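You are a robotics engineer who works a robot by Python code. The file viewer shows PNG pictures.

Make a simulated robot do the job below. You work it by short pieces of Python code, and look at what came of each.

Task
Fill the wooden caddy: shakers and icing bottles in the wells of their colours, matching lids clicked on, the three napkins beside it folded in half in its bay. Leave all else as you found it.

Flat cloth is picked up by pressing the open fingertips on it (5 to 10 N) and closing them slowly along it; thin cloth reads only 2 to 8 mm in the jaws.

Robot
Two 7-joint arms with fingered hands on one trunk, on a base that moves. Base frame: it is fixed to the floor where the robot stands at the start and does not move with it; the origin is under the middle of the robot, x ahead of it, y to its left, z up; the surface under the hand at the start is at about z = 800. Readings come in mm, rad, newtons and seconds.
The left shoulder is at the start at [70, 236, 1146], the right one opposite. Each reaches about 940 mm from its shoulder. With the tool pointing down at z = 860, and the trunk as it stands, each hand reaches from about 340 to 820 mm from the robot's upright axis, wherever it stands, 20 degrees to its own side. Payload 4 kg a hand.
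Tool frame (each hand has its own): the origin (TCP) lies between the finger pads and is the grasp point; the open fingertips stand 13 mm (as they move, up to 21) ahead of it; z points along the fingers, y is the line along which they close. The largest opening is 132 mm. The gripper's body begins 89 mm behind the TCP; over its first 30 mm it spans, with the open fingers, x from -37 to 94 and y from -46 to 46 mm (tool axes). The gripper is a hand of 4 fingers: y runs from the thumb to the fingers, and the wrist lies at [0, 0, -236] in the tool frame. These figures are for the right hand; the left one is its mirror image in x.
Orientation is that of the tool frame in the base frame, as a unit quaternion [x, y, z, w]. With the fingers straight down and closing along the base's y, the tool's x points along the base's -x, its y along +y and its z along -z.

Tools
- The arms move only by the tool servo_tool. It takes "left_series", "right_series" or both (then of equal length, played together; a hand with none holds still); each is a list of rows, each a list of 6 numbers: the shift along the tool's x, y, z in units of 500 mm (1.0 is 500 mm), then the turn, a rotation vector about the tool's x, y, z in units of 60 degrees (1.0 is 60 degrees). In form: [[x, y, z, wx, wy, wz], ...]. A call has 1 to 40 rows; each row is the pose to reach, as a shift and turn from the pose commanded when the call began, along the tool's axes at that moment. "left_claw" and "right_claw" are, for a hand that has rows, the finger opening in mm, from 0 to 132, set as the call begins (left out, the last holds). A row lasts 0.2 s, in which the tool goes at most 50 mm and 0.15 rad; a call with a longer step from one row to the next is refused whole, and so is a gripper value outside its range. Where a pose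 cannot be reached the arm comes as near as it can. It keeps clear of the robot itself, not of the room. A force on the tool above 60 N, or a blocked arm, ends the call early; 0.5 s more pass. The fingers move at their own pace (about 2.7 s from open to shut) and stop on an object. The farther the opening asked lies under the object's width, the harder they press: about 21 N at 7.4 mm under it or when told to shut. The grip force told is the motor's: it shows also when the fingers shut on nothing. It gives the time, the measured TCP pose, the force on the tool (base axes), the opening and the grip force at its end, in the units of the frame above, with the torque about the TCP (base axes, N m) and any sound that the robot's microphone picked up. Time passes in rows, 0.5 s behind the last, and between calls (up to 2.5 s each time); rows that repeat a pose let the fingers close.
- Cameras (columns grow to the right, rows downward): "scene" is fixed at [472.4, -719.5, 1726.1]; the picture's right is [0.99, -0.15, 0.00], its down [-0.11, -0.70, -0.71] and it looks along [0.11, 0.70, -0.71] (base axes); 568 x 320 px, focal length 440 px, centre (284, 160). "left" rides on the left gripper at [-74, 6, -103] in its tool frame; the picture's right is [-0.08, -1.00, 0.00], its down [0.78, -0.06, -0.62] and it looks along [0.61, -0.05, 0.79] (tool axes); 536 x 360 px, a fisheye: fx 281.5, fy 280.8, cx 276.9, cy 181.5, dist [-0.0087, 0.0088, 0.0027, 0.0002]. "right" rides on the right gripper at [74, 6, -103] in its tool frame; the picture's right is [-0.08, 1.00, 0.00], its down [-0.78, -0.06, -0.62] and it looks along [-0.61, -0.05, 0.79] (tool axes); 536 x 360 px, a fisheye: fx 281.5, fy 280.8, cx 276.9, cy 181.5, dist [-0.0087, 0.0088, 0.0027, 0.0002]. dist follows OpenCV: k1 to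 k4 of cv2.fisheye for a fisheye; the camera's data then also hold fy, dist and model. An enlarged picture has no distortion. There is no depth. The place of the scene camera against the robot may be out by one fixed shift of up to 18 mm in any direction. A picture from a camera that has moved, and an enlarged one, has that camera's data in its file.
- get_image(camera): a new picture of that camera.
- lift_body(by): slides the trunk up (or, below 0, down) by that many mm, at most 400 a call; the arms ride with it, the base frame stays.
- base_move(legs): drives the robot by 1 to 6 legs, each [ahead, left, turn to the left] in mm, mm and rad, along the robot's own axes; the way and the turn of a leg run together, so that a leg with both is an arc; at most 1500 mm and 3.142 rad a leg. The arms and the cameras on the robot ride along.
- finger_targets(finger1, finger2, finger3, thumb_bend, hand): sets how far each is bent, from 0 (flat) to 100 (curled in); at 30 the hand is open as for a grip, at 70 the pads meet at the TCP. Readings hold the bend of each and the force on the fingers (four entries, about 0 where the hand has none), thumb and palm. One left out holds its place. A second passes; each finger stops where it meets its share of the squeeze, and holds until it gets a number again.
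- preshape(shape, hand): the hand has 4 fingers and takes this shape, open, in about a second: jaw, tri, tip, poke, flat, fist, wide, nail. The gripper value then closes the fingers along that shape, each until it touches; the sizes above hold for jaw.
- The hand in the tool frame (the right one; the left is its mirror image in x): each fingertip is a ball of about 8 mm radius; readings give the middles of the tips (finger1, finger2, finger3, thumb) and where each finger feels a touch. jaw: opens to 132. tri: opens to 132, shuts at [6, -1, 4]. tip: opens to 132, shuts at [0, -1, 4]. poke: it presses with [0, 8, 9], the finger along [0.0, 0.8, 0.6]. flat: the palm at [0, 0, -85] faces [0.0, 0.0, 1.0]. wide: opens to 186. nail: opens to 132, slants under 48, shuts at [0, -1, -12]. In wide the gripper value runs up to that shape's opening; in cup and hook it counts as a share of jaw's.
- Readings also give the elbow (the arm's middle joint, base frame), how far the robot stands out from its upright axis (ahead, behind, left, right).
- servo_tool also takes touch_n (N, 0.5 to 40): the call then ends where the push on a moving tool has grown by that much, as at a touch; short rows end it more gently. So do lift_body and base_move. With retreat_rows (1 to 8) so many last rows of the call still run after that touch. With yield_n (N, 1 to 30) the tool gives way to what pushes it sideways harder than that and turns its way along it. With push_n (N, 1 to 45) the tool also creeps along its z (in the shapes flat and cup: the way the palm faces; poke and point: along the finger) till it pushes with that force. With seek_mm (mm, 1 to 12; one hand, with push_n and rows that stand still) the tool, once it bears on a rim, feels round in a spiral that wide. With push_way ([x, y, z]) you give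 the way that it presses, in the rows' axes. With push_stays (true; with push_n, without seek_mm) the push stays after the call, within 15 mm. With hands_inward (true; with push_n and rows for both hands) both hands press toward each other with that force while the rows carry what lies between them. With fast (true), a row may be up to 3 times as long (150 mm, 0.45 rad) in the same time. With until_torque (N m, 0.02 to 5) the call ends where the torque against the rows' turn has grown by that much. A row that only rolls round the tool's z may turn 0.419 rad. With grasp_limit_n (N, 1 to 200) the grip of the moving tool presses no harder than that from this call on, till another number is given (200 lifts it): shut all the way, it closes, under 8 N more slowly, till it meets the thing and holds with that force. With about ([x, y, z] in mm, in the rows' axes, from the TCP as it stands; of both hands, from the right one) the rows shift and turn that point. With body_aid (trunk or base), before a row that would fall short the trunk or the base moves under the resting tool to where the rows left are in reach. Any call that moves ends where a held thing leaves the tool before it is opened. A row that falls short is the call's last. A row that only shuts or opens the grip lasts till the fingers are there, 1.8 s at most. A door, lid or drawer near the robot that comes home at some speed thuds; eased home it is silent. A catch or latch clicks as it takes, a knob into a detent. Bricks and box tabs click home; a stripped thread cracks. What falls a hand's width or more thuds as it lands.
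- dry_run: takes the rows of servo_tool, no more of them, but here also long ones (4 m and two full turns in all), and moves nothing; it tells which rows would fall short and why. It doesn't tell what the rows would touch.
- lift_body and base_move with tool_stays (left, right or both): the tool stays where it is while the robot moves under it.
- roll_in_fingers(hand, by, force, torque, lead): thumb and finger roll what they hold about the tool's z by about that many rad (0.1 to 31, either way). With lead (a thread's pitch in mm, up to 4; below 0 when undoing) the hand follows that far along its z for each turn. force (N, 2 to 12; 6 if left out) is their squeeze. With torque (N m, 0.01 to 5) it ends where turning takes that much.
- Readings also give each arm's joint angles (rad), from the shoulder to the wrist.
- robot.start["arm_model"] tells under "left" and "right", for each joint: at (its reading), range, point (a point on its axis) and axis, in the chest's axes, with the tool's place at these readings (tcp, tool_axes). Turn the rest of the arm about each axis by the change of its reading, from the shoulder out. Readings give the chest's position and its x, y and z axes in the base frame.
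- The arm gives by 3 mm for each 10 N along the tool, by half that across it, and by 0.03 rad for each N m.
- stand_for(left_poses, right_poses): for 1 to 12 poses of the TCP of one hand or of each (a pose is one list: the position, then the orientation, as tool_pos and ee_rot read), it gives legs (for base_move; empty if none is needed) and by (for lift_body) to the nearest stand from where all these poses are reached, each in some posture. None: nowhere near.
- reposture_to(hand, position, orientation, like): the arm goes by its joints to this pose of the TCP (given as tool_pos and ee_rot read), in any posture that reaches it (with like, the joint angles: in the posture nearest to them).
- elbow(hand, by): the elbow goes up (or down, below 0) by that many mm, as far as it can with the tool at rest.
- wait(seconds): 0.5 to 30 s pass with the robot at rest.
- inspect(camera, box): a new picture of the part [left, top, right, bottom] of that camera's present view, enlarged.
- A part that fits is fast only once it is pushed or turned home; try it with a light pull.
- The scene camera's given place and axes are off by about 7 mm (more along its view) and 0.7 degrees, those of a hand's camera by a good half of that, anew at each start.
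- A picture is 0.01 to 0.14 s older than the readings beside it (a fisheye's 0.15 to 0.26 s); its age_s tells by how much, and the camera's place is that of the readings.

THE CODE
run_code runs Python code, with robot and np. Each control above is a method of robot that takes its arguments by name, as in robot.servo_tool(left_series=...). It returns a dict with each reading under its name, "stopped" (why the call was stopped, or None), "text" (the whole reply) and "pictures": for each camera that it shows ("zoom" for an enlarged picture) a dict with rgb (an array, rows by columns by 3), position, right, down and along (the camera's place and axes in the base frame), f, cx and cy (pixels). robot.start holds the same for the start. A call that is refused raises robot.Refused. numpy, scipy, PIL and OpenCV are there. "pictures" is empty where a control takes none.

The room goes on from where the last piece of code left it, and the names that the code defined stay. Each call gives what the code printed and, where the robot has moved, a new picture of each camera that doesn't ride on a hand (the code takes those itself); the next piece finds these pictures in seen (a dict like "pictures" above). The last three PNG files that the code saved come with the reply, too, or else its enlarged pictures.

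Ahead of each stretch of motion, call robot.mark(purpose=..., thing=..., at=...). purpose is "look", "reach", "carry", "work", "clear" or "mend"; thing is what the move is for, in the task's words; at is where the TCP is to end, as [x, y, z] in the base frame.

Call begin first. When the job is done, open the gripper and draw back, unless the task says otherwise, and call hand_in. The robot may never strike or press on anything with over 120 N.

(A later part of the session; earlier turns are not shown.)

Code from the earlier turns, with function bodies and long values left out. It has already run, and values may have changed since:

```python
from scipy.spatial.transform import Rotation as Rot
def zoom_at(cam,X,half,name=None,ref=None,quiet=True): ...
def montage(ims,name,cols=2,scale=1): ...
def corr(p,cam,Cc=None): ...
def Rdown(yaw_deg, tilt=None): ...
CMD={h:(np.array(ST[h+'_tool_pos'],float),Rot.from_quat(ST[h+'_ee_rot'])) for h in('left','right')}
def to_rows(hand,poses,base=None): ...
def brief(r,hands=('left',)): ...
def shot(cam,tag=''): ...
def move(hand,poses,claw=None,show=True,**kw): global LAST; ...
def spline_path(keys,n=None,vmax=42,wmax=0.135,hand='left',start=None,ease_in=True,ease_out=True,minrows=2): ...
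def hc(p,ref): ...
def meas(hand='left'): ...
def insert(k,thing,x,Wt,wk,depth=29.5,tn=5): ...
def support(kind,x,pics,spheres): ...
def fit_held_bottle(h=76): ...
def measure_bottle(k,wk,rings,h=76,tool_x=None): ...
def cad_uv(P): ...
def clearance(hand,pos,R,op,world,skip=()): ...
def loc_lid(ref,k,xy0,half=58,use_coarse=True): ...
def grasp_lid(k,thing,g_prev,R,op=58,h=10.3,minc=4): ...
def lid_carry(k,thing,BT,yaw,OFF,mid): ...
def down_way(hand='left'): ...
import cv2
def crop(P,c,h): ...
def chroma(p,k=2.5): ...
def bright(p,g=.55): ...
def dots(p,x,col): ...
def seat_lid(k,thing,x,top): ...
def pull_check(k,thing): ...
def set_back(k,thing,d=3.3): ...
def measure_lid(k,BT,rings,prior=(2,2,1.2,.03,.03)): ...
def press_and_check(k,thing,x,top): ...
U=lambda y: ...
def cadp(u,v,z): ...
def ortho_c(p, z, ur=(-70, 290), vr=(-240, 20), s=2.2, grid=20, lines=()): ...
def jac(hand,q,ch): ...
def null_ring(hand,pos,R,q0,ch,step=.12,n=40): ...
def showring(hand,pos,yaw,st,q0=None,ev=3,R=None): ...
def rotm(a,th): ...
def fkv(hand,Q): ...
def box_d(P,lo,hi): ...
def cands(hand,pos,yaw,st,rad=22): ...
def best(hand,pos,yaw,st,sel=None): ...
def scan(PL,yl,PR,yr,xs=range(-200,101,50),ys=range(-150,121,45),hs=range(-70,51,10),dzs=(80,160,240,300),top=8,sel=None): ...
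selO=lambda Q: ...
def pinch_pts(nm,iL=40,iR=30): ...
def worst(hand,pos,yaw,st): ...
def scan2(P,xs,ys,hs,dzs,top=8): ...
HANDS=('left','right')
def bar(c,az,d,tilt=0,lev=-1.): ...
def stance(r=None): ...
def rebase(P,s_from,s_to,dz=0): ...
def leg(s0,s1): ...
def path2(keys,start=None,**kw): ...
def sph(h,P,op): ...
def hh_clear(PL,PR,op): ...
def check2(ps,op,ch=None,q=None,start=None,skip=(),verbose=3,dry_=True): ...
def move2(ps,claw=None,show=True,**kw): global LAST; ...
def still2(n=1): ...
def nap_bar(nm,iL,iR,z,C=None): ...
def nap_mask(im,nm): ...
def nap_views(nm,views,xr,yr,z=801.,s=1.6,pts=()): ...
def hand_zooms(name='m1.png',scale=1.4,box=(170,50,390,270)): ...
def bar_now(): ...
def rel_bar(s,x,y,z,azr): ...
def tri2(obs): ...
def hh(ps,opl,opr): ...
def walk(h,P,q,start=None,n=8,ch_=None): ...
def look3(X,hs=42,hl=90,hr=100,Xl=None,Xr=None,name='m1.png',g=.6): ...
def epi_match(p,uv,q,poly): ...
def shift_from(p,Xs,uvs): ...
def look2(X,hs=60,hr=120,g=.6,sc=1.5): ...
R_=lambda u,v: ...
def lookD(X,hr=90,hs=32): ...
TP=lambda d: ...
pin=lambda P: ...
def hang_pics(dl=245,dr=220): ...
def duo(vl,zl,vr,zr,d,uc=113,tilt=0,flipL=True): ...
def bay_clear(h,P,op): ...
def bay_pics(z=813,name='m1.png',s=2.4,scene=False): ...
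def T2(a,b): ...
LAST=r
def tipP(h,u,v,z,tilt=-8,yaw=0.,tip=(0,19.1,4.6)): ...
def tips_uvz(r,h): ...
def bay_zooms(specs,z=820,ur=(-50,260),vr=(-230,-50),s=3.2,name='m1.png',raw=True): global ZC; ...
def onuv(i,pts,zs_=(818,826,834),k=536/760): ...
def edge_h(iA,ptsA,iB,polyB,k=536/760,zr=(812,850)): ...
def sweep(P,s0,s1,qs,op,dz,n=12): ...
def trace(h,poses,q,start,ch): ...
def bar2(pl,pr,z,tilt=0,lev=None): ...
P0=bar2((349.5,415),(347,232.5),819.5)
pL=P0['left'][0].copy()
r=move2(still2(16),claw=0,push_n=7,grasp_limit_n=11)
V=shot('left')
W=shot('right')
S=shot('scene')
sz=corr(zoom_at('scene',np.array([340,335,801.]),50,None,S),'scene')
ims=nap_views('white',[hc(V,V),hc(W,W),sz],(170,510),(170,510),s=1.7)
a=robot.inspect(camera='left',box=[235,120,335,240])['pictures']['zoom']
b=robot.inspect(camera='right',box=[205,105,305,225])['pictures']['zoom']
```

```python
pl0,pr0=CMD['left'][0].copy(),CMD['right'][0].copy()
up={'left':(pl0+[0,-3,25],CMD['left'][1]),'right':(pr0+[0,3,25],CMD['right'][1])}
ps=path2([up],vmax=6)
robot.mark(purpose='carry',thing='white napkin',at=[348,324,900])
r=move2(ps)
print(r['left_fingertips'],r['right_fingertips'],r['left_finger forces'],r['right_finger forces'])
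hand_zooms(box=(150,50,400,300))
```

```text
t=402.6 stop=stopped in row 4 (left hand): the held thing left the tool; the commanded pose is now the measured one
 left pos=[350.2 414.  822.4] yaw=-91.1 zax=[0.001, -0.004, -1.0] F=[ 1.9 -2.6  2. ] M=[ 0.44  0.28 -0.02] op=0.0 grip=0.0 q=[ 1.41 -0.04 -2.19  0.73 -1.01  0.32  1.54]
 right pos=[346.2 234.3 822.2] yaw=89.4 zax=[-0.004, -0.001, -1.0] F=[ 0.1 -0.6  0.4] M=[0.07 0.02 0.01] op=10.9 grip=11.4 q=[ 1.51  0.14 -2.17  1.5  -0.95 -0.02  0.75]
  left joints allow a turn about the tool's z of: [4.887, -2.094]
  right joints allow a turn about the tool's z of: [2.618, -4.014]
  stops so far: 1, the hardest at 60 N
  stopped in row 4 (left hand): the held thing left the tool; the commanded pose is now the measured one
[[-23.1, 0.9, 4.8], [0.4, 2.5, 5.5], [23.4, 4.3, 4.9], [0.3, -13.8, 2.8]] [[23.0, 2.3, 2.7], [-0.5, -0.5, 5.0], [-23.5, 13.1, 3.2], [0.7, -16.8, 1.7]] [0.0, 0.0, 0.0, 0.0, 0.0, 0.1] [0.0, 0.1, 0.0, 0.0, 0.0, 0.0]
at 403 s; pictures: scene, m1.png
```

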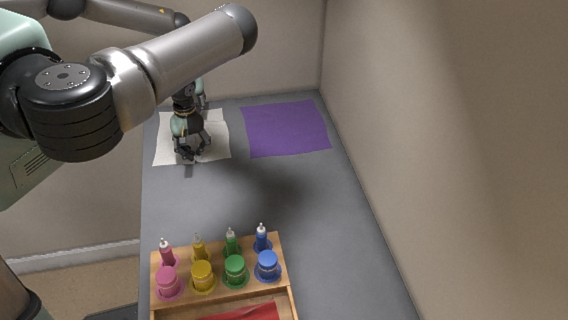

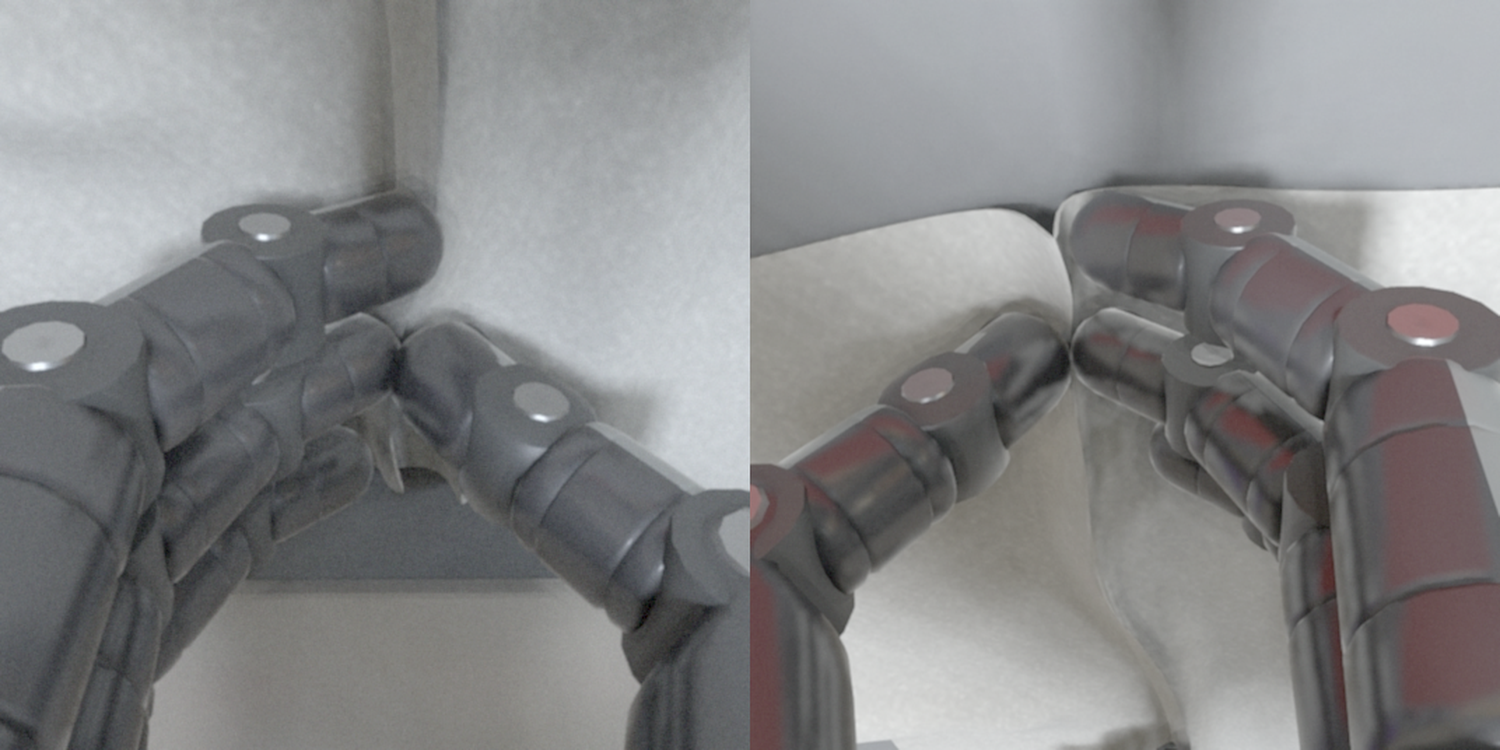

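```python
V=shot('left');W=shot('right');S=shot('scene')
a=robot.inspect(camera='left',box=[225,110,345,250])['pictures']['zoom']
b=hc(zoom_at('right',np.array([348,412,812.]),32,None,W),W)
c=robot.inspect(camera='right',box=[200,100,320,240])['pictures']['zoom']
sz=corr(zoom_at('scene',np.array([345,290,812.]),30,None,S),'scene')
montage([cv2.resize(bright(p,.7)['rgb'],(800,int(800*p['rgb'].shape[0]/p['rgb'].shape[1])),interpolation=cv2.INTER_CUBIC)[:820] for p in (a,b,c,sz)],'m1.png',cols=2)
print(LAST['text'][:1400])
```

```text
clock: 402.6
left_tool_pos: [350.2, 414.0, 822.4]
left_ee_rot: [0.714, 0.7, -0.001, 0.002]
left_ft_force: [1.9, -2.6, 2.0]
left_moment: [0.44, 0.28, -0.02]
left_opening: 0.0
left_grip_force: 0.0
left_shape: jaw
left_bend: [73.0, 72.0, 71.0, 68.0]
left_finger forces: [0.0, 0.0, 0.0, 0.0, 0.0, 0.1]
left_fingertips: [[-23.1, 0.9, 4.8], [0.4, 2.5, 5.5], [23.4, 4.3, 4.9], [0.3, -13.8, 2.8]]
left_joint angles: [1.408, -0.044, -2.194, 0.735, -1.009, 0.319, 1.541]
left_elbow: [110.1, 306.0, 1267.0]
right_tool_pos: [346.2, 234.3, 822.2]
right_ee_rot: [-0.703, 0.711, 0.001, -0.002]
right_ft_force: [0.1, -0.6, 0.4]
right_moment: [0.07, 0.02, 0.01]
right_opening: 10.9
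right_grip_force: 11.4
right_shape: jaw
right_bend: [73.0, 73.0, 68.0, 64.0]
right_finger forces: [0.0, 0.1, 0.0, 0.0, 0.0, 0.0]
right_fingertips: [[23.0, 2.3, 2.7], [-0.5, -0.5, 5.0], [-23.5, 13.1, 3.2], [0.7, -16.8, 1.7]]
right_joint angles: [1.506, 0.138, -2.175, 1.496, -0.955, -0.021, 0.749]
right_elbow: [478.0, 43.0, 1302.2]
left joints allow a turn about the tool's z of: [4.887, -2.094]
right joints allow a turn about the tool's z of: [2.618, -4.014]
trunk travel left (down, up): [-821.0, 119.0]
robot x, y, heading: [24.7, -134.4, 0.935]
stands out: [700.0, 290.0, 300.0, 330.0]
chest position: [28.3, -133.1, 1341.3]
chest axes: [[0.5941, 0.8044, -0.0048], [-0.8044, 0.5941, 0.0002], [0.003, 0.0037, 1.0]]
stops so far: 1,
at 403 s; pictures: m1.png
```

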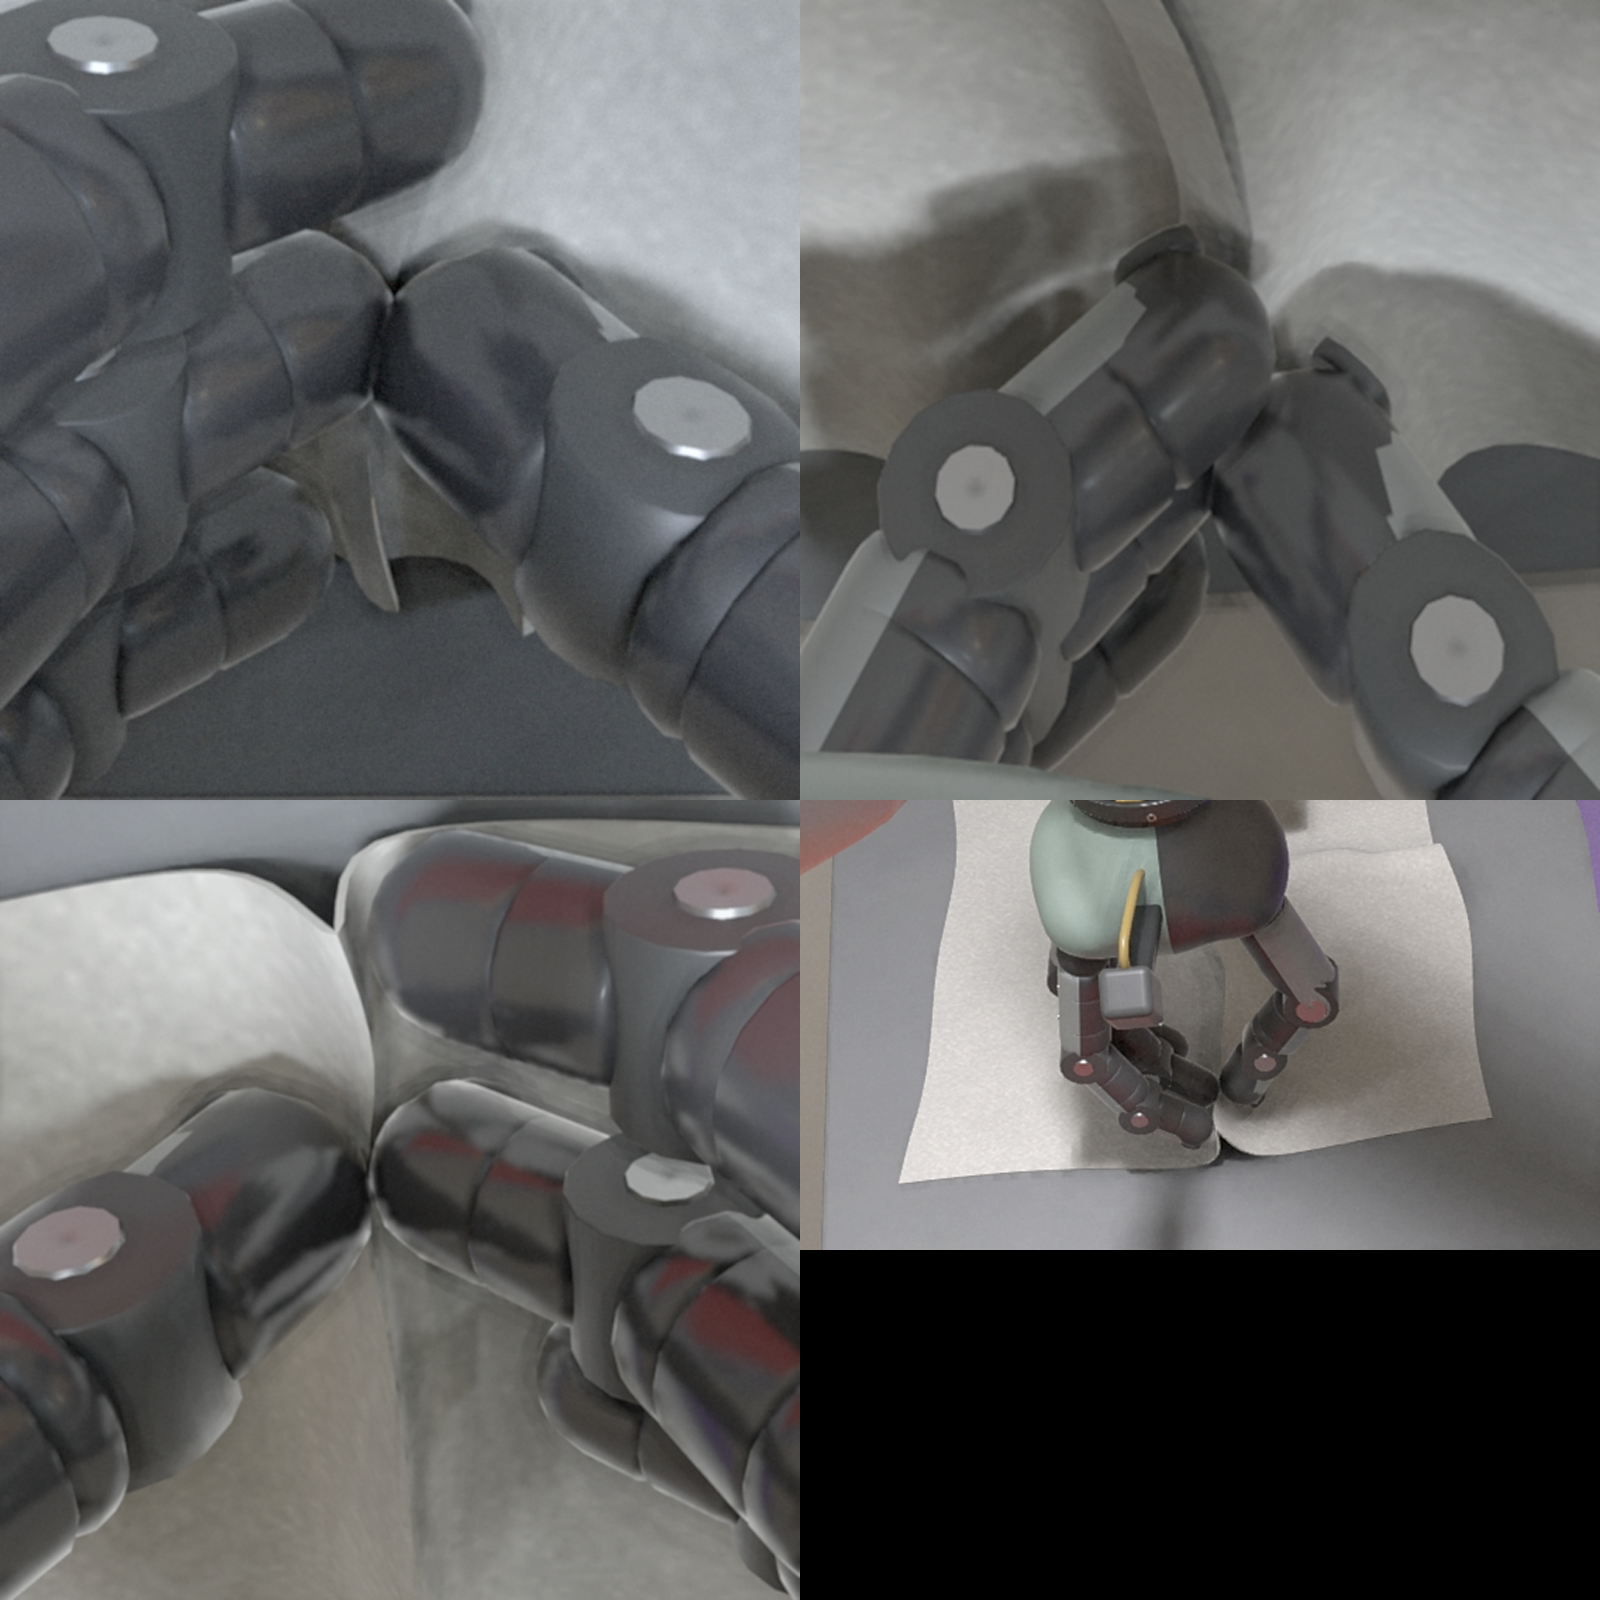

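```python
pl0,pr0=CMD['left'][0].copy(),CMD['right'][0].copy()
up={'left':(pl0+[0,-2,14],CMD['left'][1]),'right':(pr0+[0,2,14],CMD['right'][1])}
ps=path2([up],vmax=5);ps={h:[CMD[h]]+ps[h] for h in HANDS}
r=move2(ps,claw=0)
print(r['left_fingertips'],r['right_fingertips'],r['left_bend'],r['right_bend'])
def pinch_pics(Xl=None,Xs=None):
    V=shot('left');W=shot('right');S=shot('scene');pl,pr=meas('left')[0],meas('right')[0]
    a=robot.inspect(camera='left',box=[200,80,370,250])['pictures']['zoom']
    b=hc(zoom_at('right',pl-[0,0,15],40,None,W),W)
    c=robot.inspect(camera='right',box=[175,80,345,250])['pictures']['zoom']
    sz=corr(zoom_at('scene',pl*.3+pr*.7-[0,0,25],36,None,S),'scene')
    montage([cv2.resize(bright(p,.7)['rgb'],(760,int(760*p['rgb'].shape[0]/p['rgb'].shape[1])),interpolation=cv2.INTER_CUBIC)[:760] for p in (a,b,c,sz)],'m1.png',cols=2)
    return V,W,sz
V,W,sz=pinch_pics()
```

```text
t=404.3 stop=None
 left pos=[349.6 412.  836.4] yaw=-91.0 zax=[0.001, -0.001, -1.0] F=[ 1.7 -3.   1.8] M=[ 0.52  0.24 -0.02] op=0.0 grip=11.2 q=[ 1.44 -0.02 -2.17  0.8  -1.03  0.3   1.55]
 right pos=[346.2 235.8 835.4] yaw=89.4 zax=[-0.004, -0.001, -1.0] F=[-0.2 -0.6  0.4] M=[ 0.09 -0.04  0.02] op=10.9 grip=10.8 q=[ 1.53  0.14 -2.16  1.52 -0.97 -0.01  0.76]
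  left joints allow a turn about the tool's z of: [4.887, -4.538]
  right joints allow a turn about the tool's z of: [2.443, -4.014]
  stops so far: 1, the hardest at 60 N
[[-22.4, -2.1, 3.2], [-0.2, 7.3, 6.4], [22.7, -2.1, 2.2], [0.3, -5.3, 2.0]] [[23.0, 2.3, 2.7], [-0.5, -0.5, 5.0], [-23.5, 13.1, 3.2], [0.7, -16.8, 1.7]] [74.0, 70.0, 74.0, 71.0] [73.0, 73.0, 68.0, 64.0]
at 404 s; pictures: scene, m1.png
```

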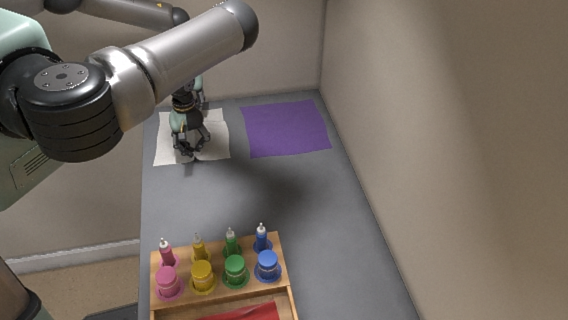

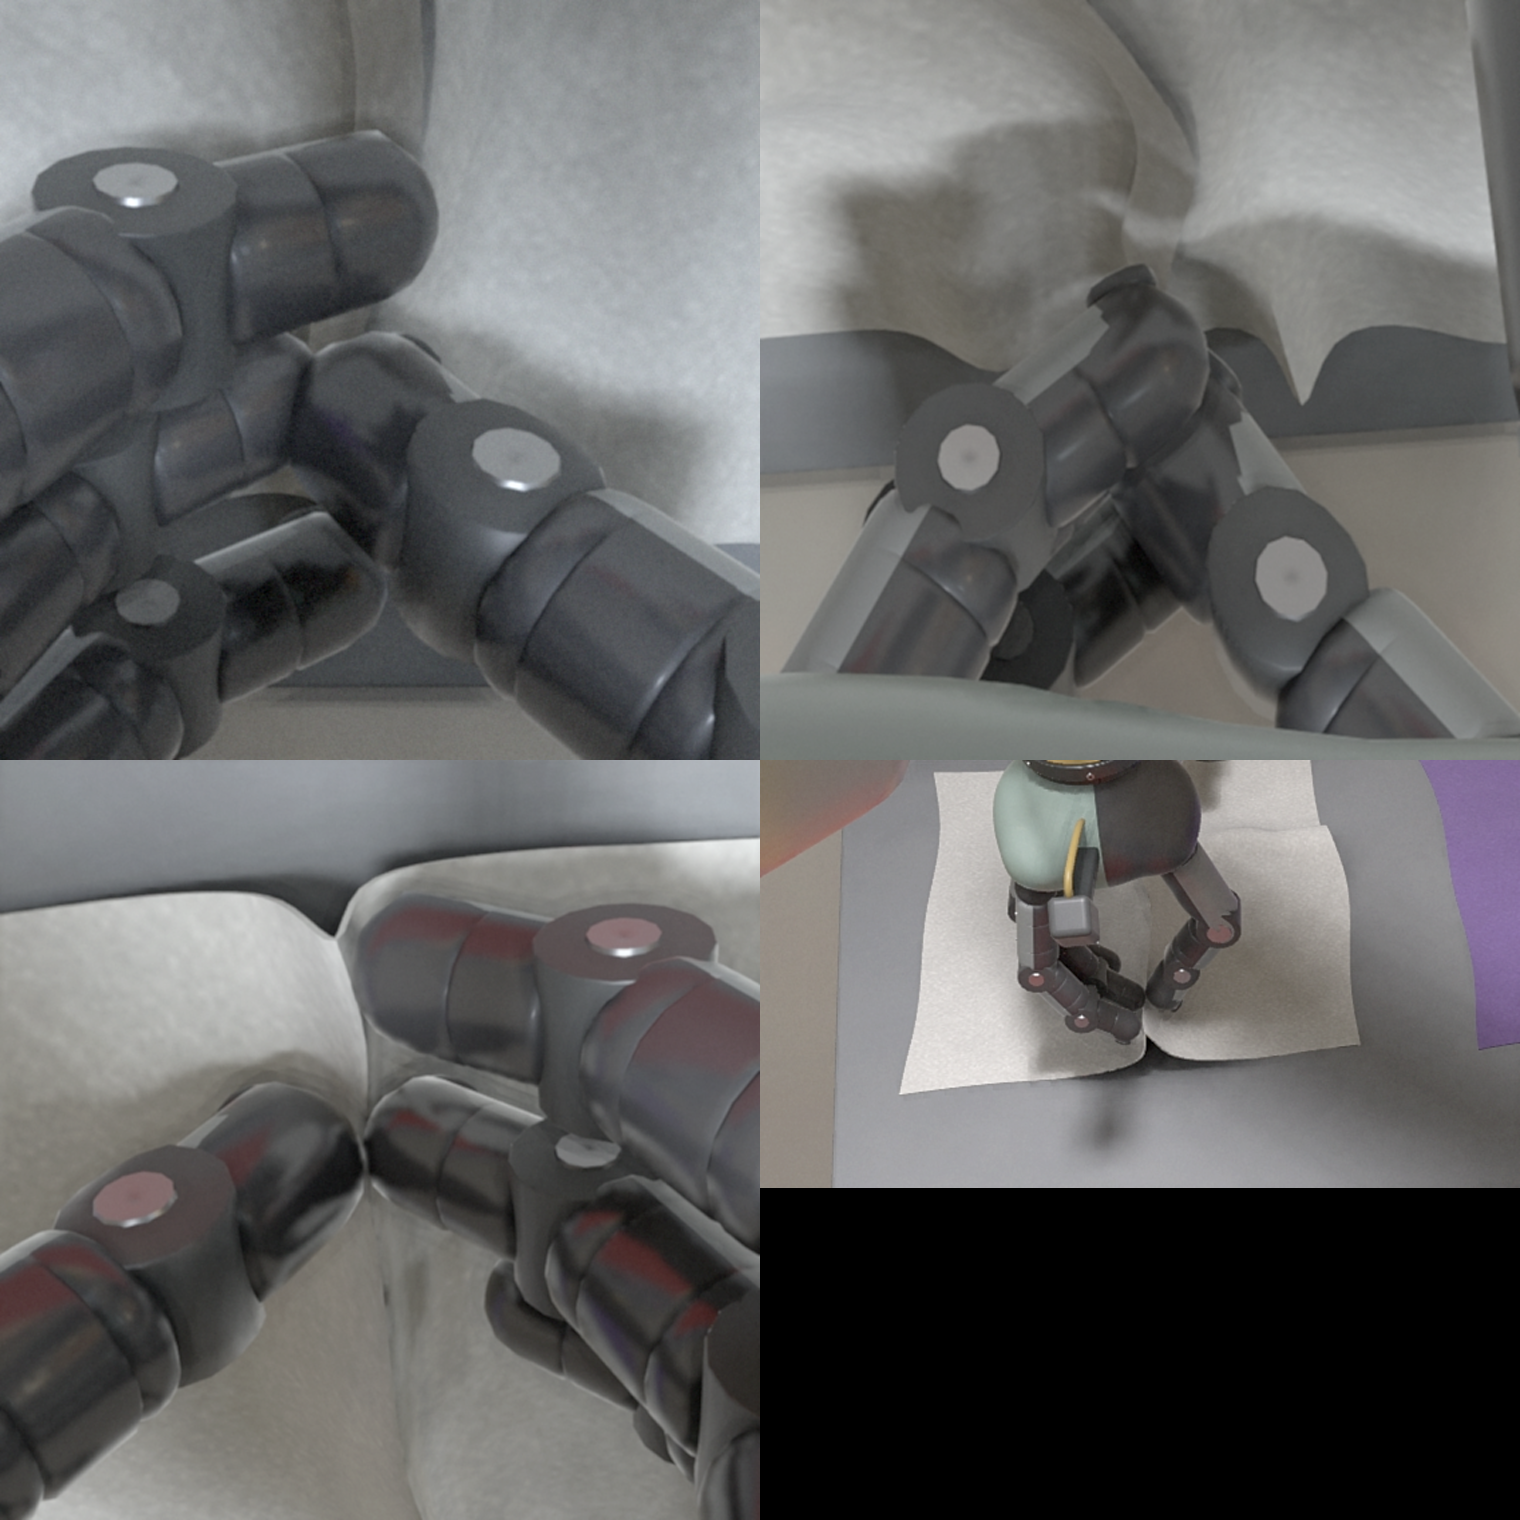

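```python
robot.mark(purpose='mend',thing='pinch on the white napkin',at=[342,322,814])
P1=bar2((343,413),(345,233),818);P1['left']=(P1['left'][0]+[0,0,14],P1['left'][1])
ps=path2([P1],vmax=4)
a={h+'_series':to_rows(h,ps[h]) for h in HANDS};r=robot.servo_tool(**a,left_claw=50);LAST=r
for h in HANDS: CMD[h]=ps[h][-1]
brief(r,HANDS)
V=shot('left');W=shot('right');S=shot('scene')
sz=corr(zoom_at('scene',np.array([340,335,801.]),50,None,S),'scene')
ims=nap_views('white',[hc(V,V),hc(W,W),sz],(170,510),(170,510),s=1.7,pts=[(343,413),(345,233)])
montage(ims,'m2.png',cols=3);hand_zooms(box=(150,50,400,300))
```

```text
t=405.7 stop=None
 left pos=[342.5 412.4 832.5] yaw=-89.4 zax=[0.001, 0.001, -1.0] F=[ 2.  -2.6  1.9] M=[ 0.44  0.3  -0.04] op=48.8 grip=0.1 q=[ 1.44  0.01 -2.15  0.83 -1.03  0.26  1.59]
 right pos=[344.4 232.9 817.3] yaw=90.3 zax=[-0.006, 0.006, -1.0] F=[ 0.  -0.3  0.6] M=[ 0.03 -0.02  0.02] op=10.9 grip=11.0 q=[ 1.5   0.14 -2.17  1.5  -0.95 -0.04  0.73]
  left joints allow a turn about the tool's z of: [4.887, -4.538]
  right joints allow a turn about the tool's z of: [2.618, -3.84]
  stops so far: 1, the hardest at 60 N
at 406 s; pictures: scene, m2.png, m1.png
```

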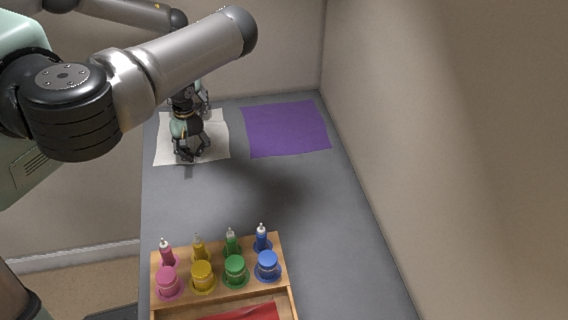

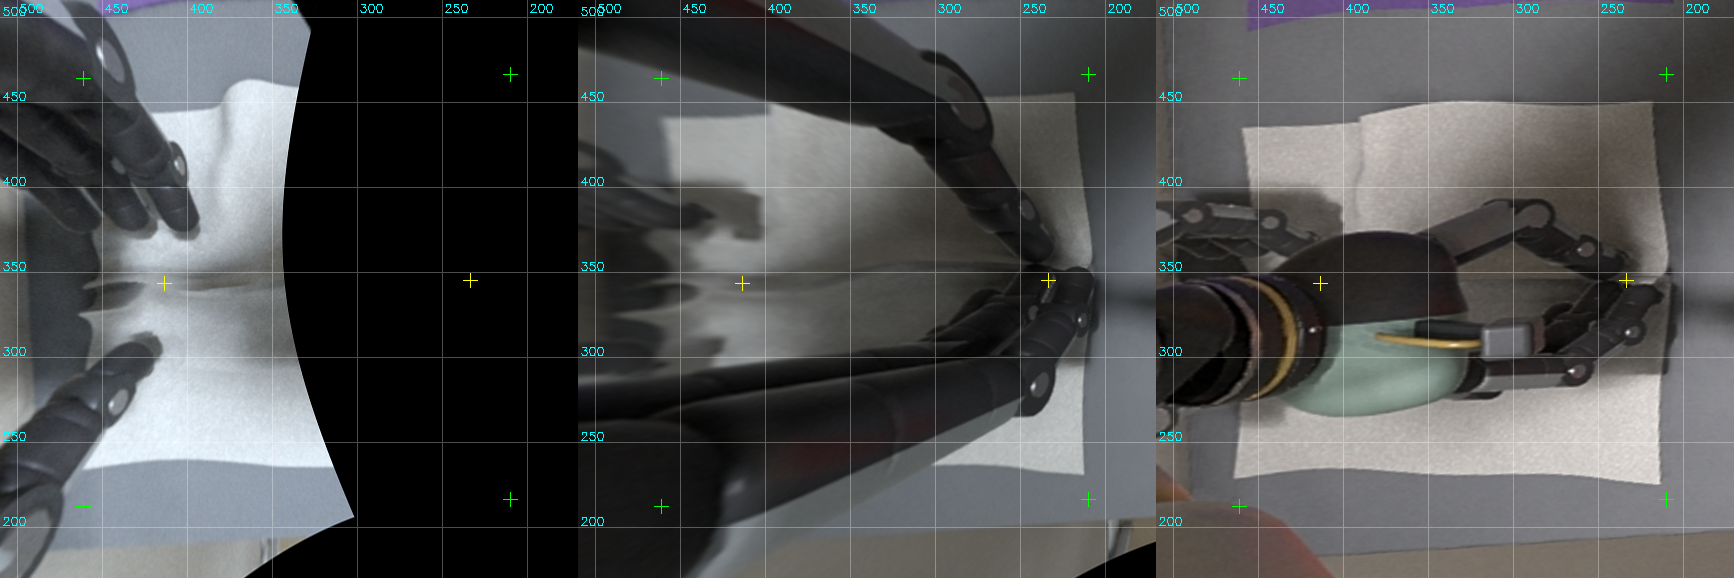

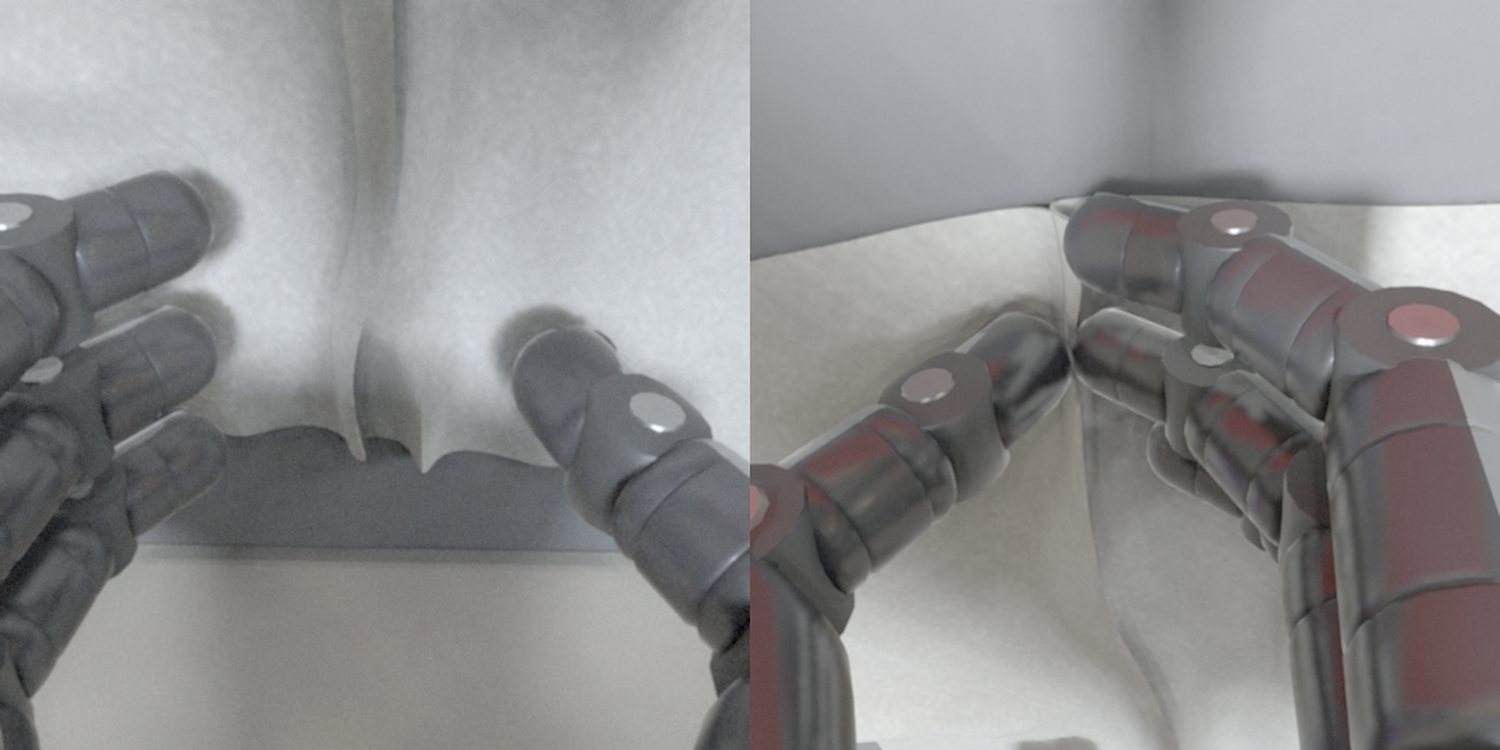

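```python
pr0=CMD['right'][0].copy()
ps=spline_path([(pr0+[-4,1,35],CMD['right'][1]),(pr0+[-8,4,72],CMD['right'][1])],hand='right',vmax=10)
robot.mark(purpose='carry',thing='white napkin',at=[float(x) for x in ps[-1][0]])
r=move('right',ps)
V=shot('left');W=shot('right');S=shot('scene')
sz=corr(zoom_at('scene',np.array([340,335,801.]),50,None,S),'scene')
ims=nap_views('white',[hc(V,V),hc(W,W),sz],(170,510),(170,510),s=1.7,pts=[(343,413),(345,233)])
montage(ims,'m2.png',cols=3)
a=robot.inspect(camera='left',box=[150,30,400,280])['pictures']['zoom'];b=hc(zoom_at('right',np.array([343,400,815.]),55,None,W),W)
montage([bright(a,.7)['rgb'],bright(b,.7)['rgb'],sz['rgb']],'m1.png',cols=3,scale=1.1)
```

```text
t=407.8 stop=None
 right pos=[336.8 237.3 889.7] yaw=90.6 zax=[-0.006, -0.003, -1.0] F=[ 0.  -0.5  0.1] M=[0.07 0.   0.02] op=10.9 grip=10.7 q=[ 1.63  0.16 -2.1   1.62 -1.04  0.03  0.81]
  right joints allow a turn about the tool's z of: [2.269, -4.014]
  stops so far: 1, the hardest at 60 N
at 408 s; pictures: scene, m2.png, m1.png
```

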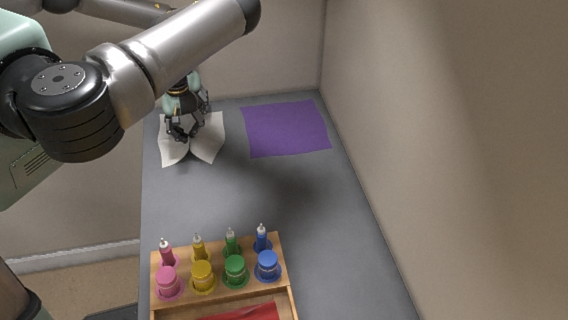

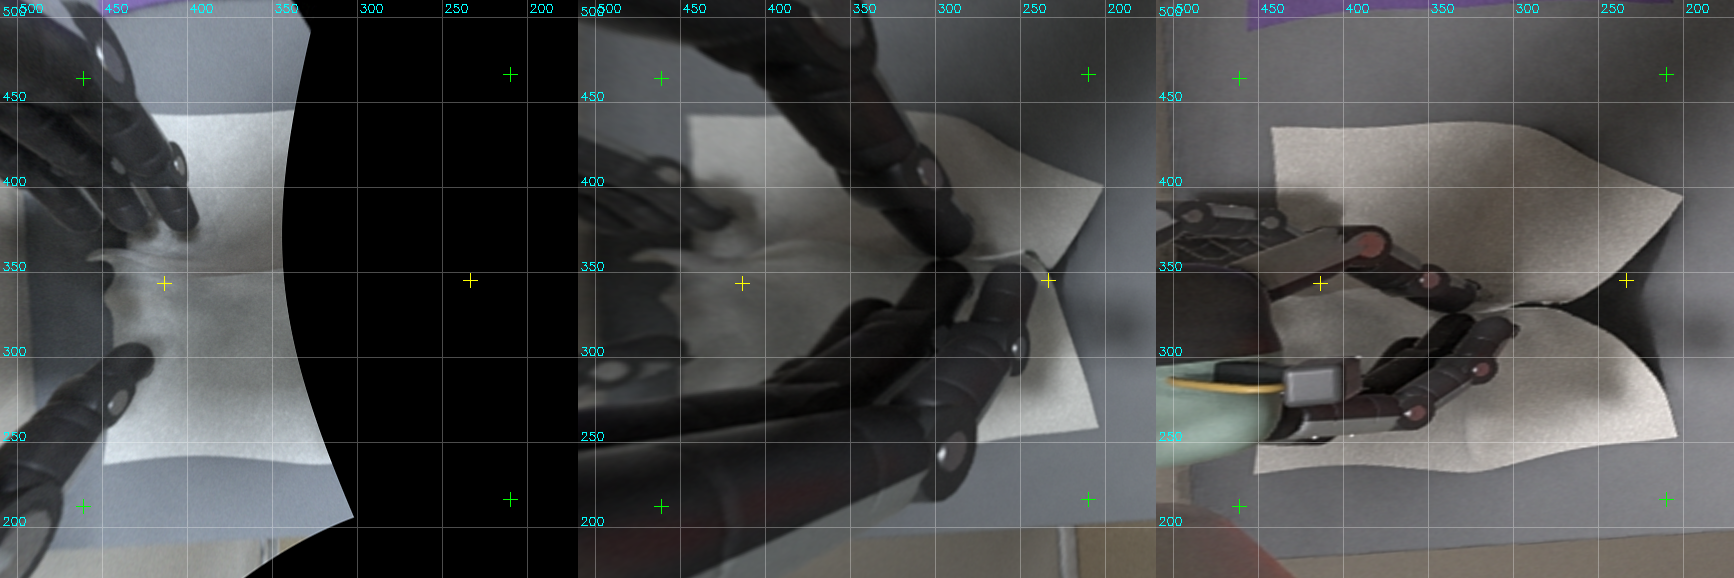

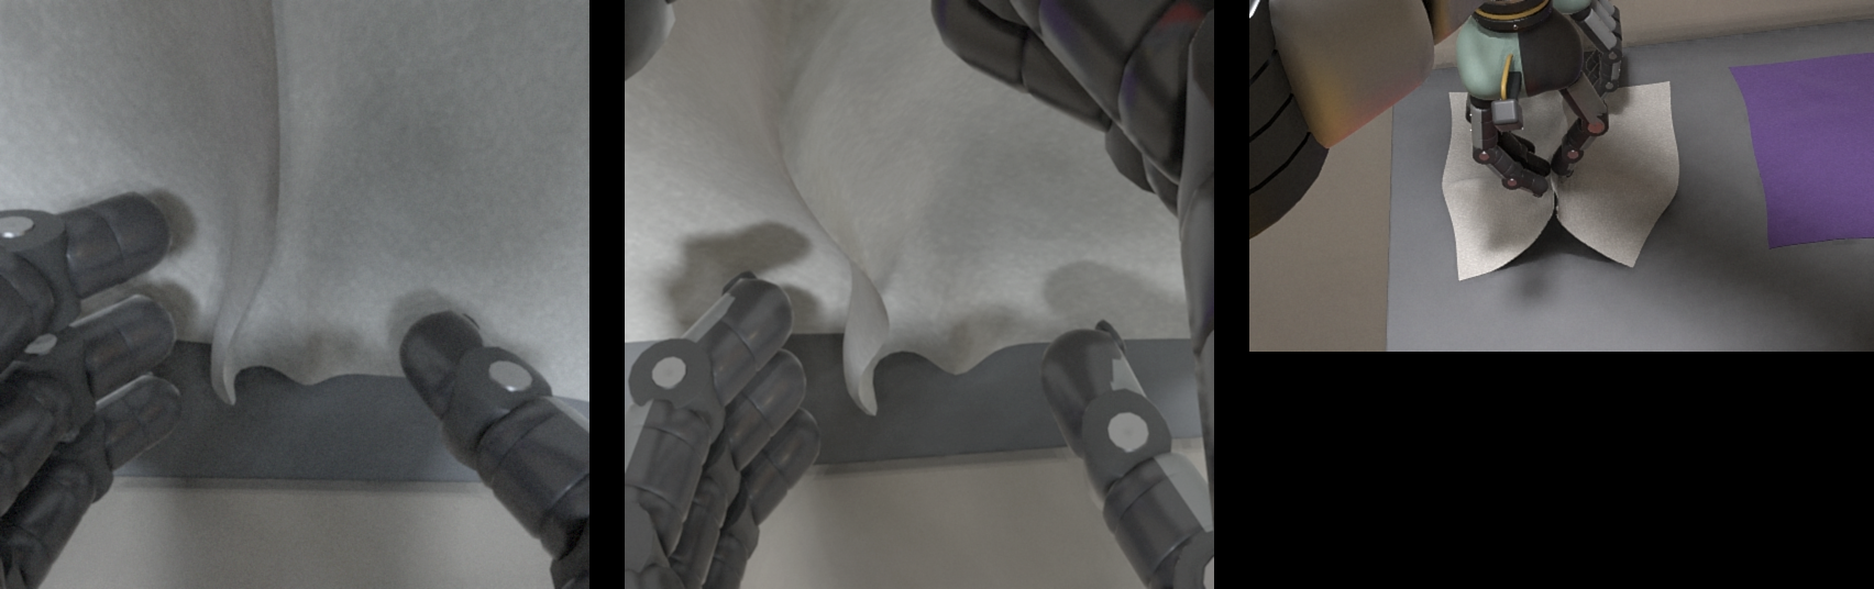

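```python
RL=Rdown(270)*Rot.from_euler('x',-4,degrees=True)
pg=np.array([352.,408,814.6])
ps=[(pg+[0,0,dz],RL) for dz in (0,)]
path=spline_path([(pg+[-2,1,12],RL),(pg+[0,0,5],RL)],hand='left',vmax=4,wmax=.03)+[(pg+[0,0,dz],RL) for dz in (2.5,.8,0,0)]
check2({'left':path,'right':[CMD['right']]*len(path)},80,verbose=0)
robot.mark(purpose='reach',thing='ridge of the white napkin',at=[float(x) for x in pg])
r=move('left',path,claw=80,grasp_limit_n=21)
print(r['left_fingertips'],r['left_bend'])
def left_pics():
    V=shot('left');W=shot('right')
    a=robot.inspect(camera='left',box=[130,30,430,280])['pictures']['zoom'];b=hc(zoom_at('right',meas('left')[0]-[0,0,8],60,None,W),W)
    montage([bright(a,.7)['rgb'],bright(b,.7)['rgb']],'m1.png',cols=2,scale=1.5)
    montage(nap_views('white',[hc(V,V),hc(W,W)],(200,480),(190,490),s=2,pts=[meas('left')[0][:2]]),'m2.png',cols=2)
left_pics()
```

```text
left ik err 0.1 elbow-wall 152 joint margin [1.54 0.4  0.41 0.77 0.45 1.73 1.42] clear (np.float64(21.73738650532823), 'wall')
right ik err 0.0 elbow-wall 322 joint margin [1.34 0.56 0.46 0.9  0.42 1.97 2.2 ] clear (np.float64(196.9378756280767), 'wall')
rows 10 hand-hand 49.5
dry: every row is in reach
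t=410.2 stop=None
 left pos=[351.1 407.5 815.9] yaw=-89.7 zax=[0.066, 0.004, -0.998] F=[ 2.1 -3.1  5. ] M=[0.47 0.46 0.03] op=79.2 grip=0.0 q=[ 1.4   0.04 -2.12  0.87 -0.95  0.2   1.59]
  left joints allow a turn about the tool's z of: [4.887, -4.189]
  stops so far: 1, the hardest at 60 N
[[-23.3, 48.0, 6.1], [-0.6, 46.8, 5.5], [23.1, 47.8, 5.9], [-0.2, -48.6, 4.0]] [46.0, 46.0, 46.0, 47.0]
at 410 s; pictures: scene, m1.png, m2.png
```

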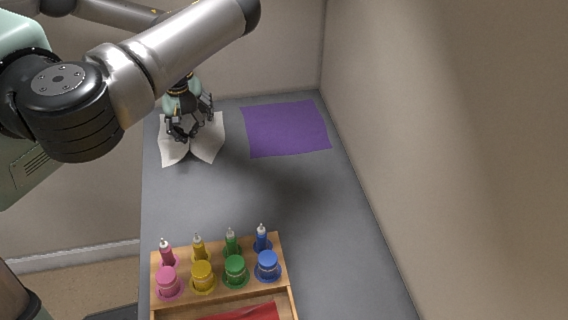

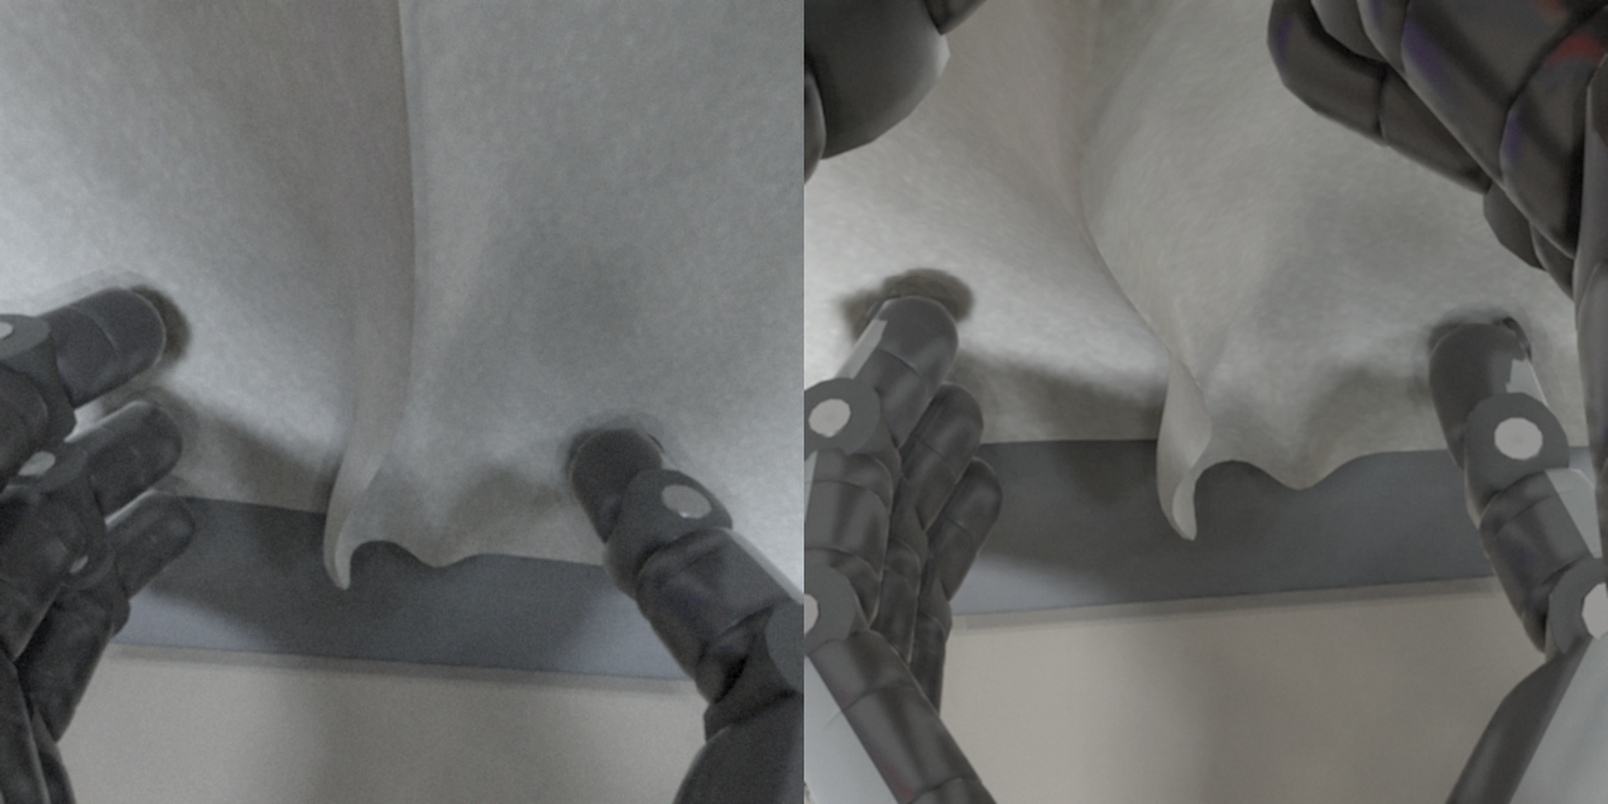

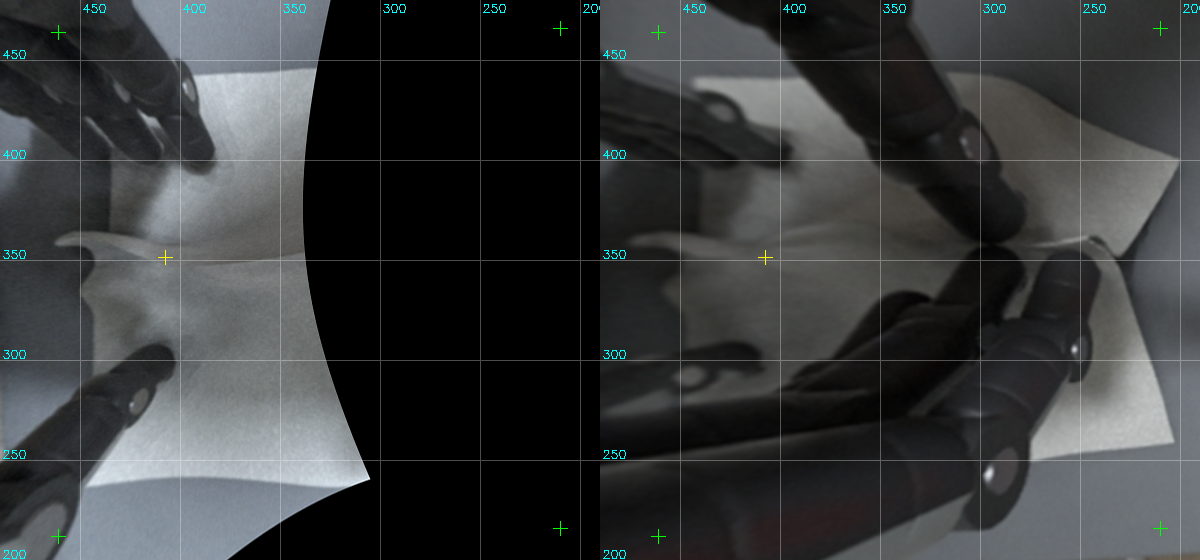

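```python
robot.mark(purpose='work',thing='pinch the white napkin at its middle',at=[float(x) for x in pg])
r=move('left',[(pg+[0,0,-0.1*i],RL) for i in range(1,9)],claw=12)
print(r['left_fingertips'],r['left_bend']);left_pics()
```

```text
t=413.1 stop=None
 left pos=[351.1 408.  814.1] yaw=-89.8 zax=[0.069, 0.004, -0.998] F=[ 2.3 -2.8  2.5] M=[0.45 0.33 0.01] op=7.3 grip=0.8 q=[ 1.4   0.05 -2.12  0.87 -0.95  0.2   1.59]
  left joints allow a turn about the tool's z of: [4.887, -4.189]
  stops so far: 1, the hardest at 60 N
[[-23.0, 5.6, 4.6], [-0.5, 5.2, 4.9], [23.0, 5.1, 4.9], [0.5, -14.3, 1.5]] [71.0, 71.0, 71.0, 65.0]
at 413 s; pictures: scene, m1.png, m2.png
```

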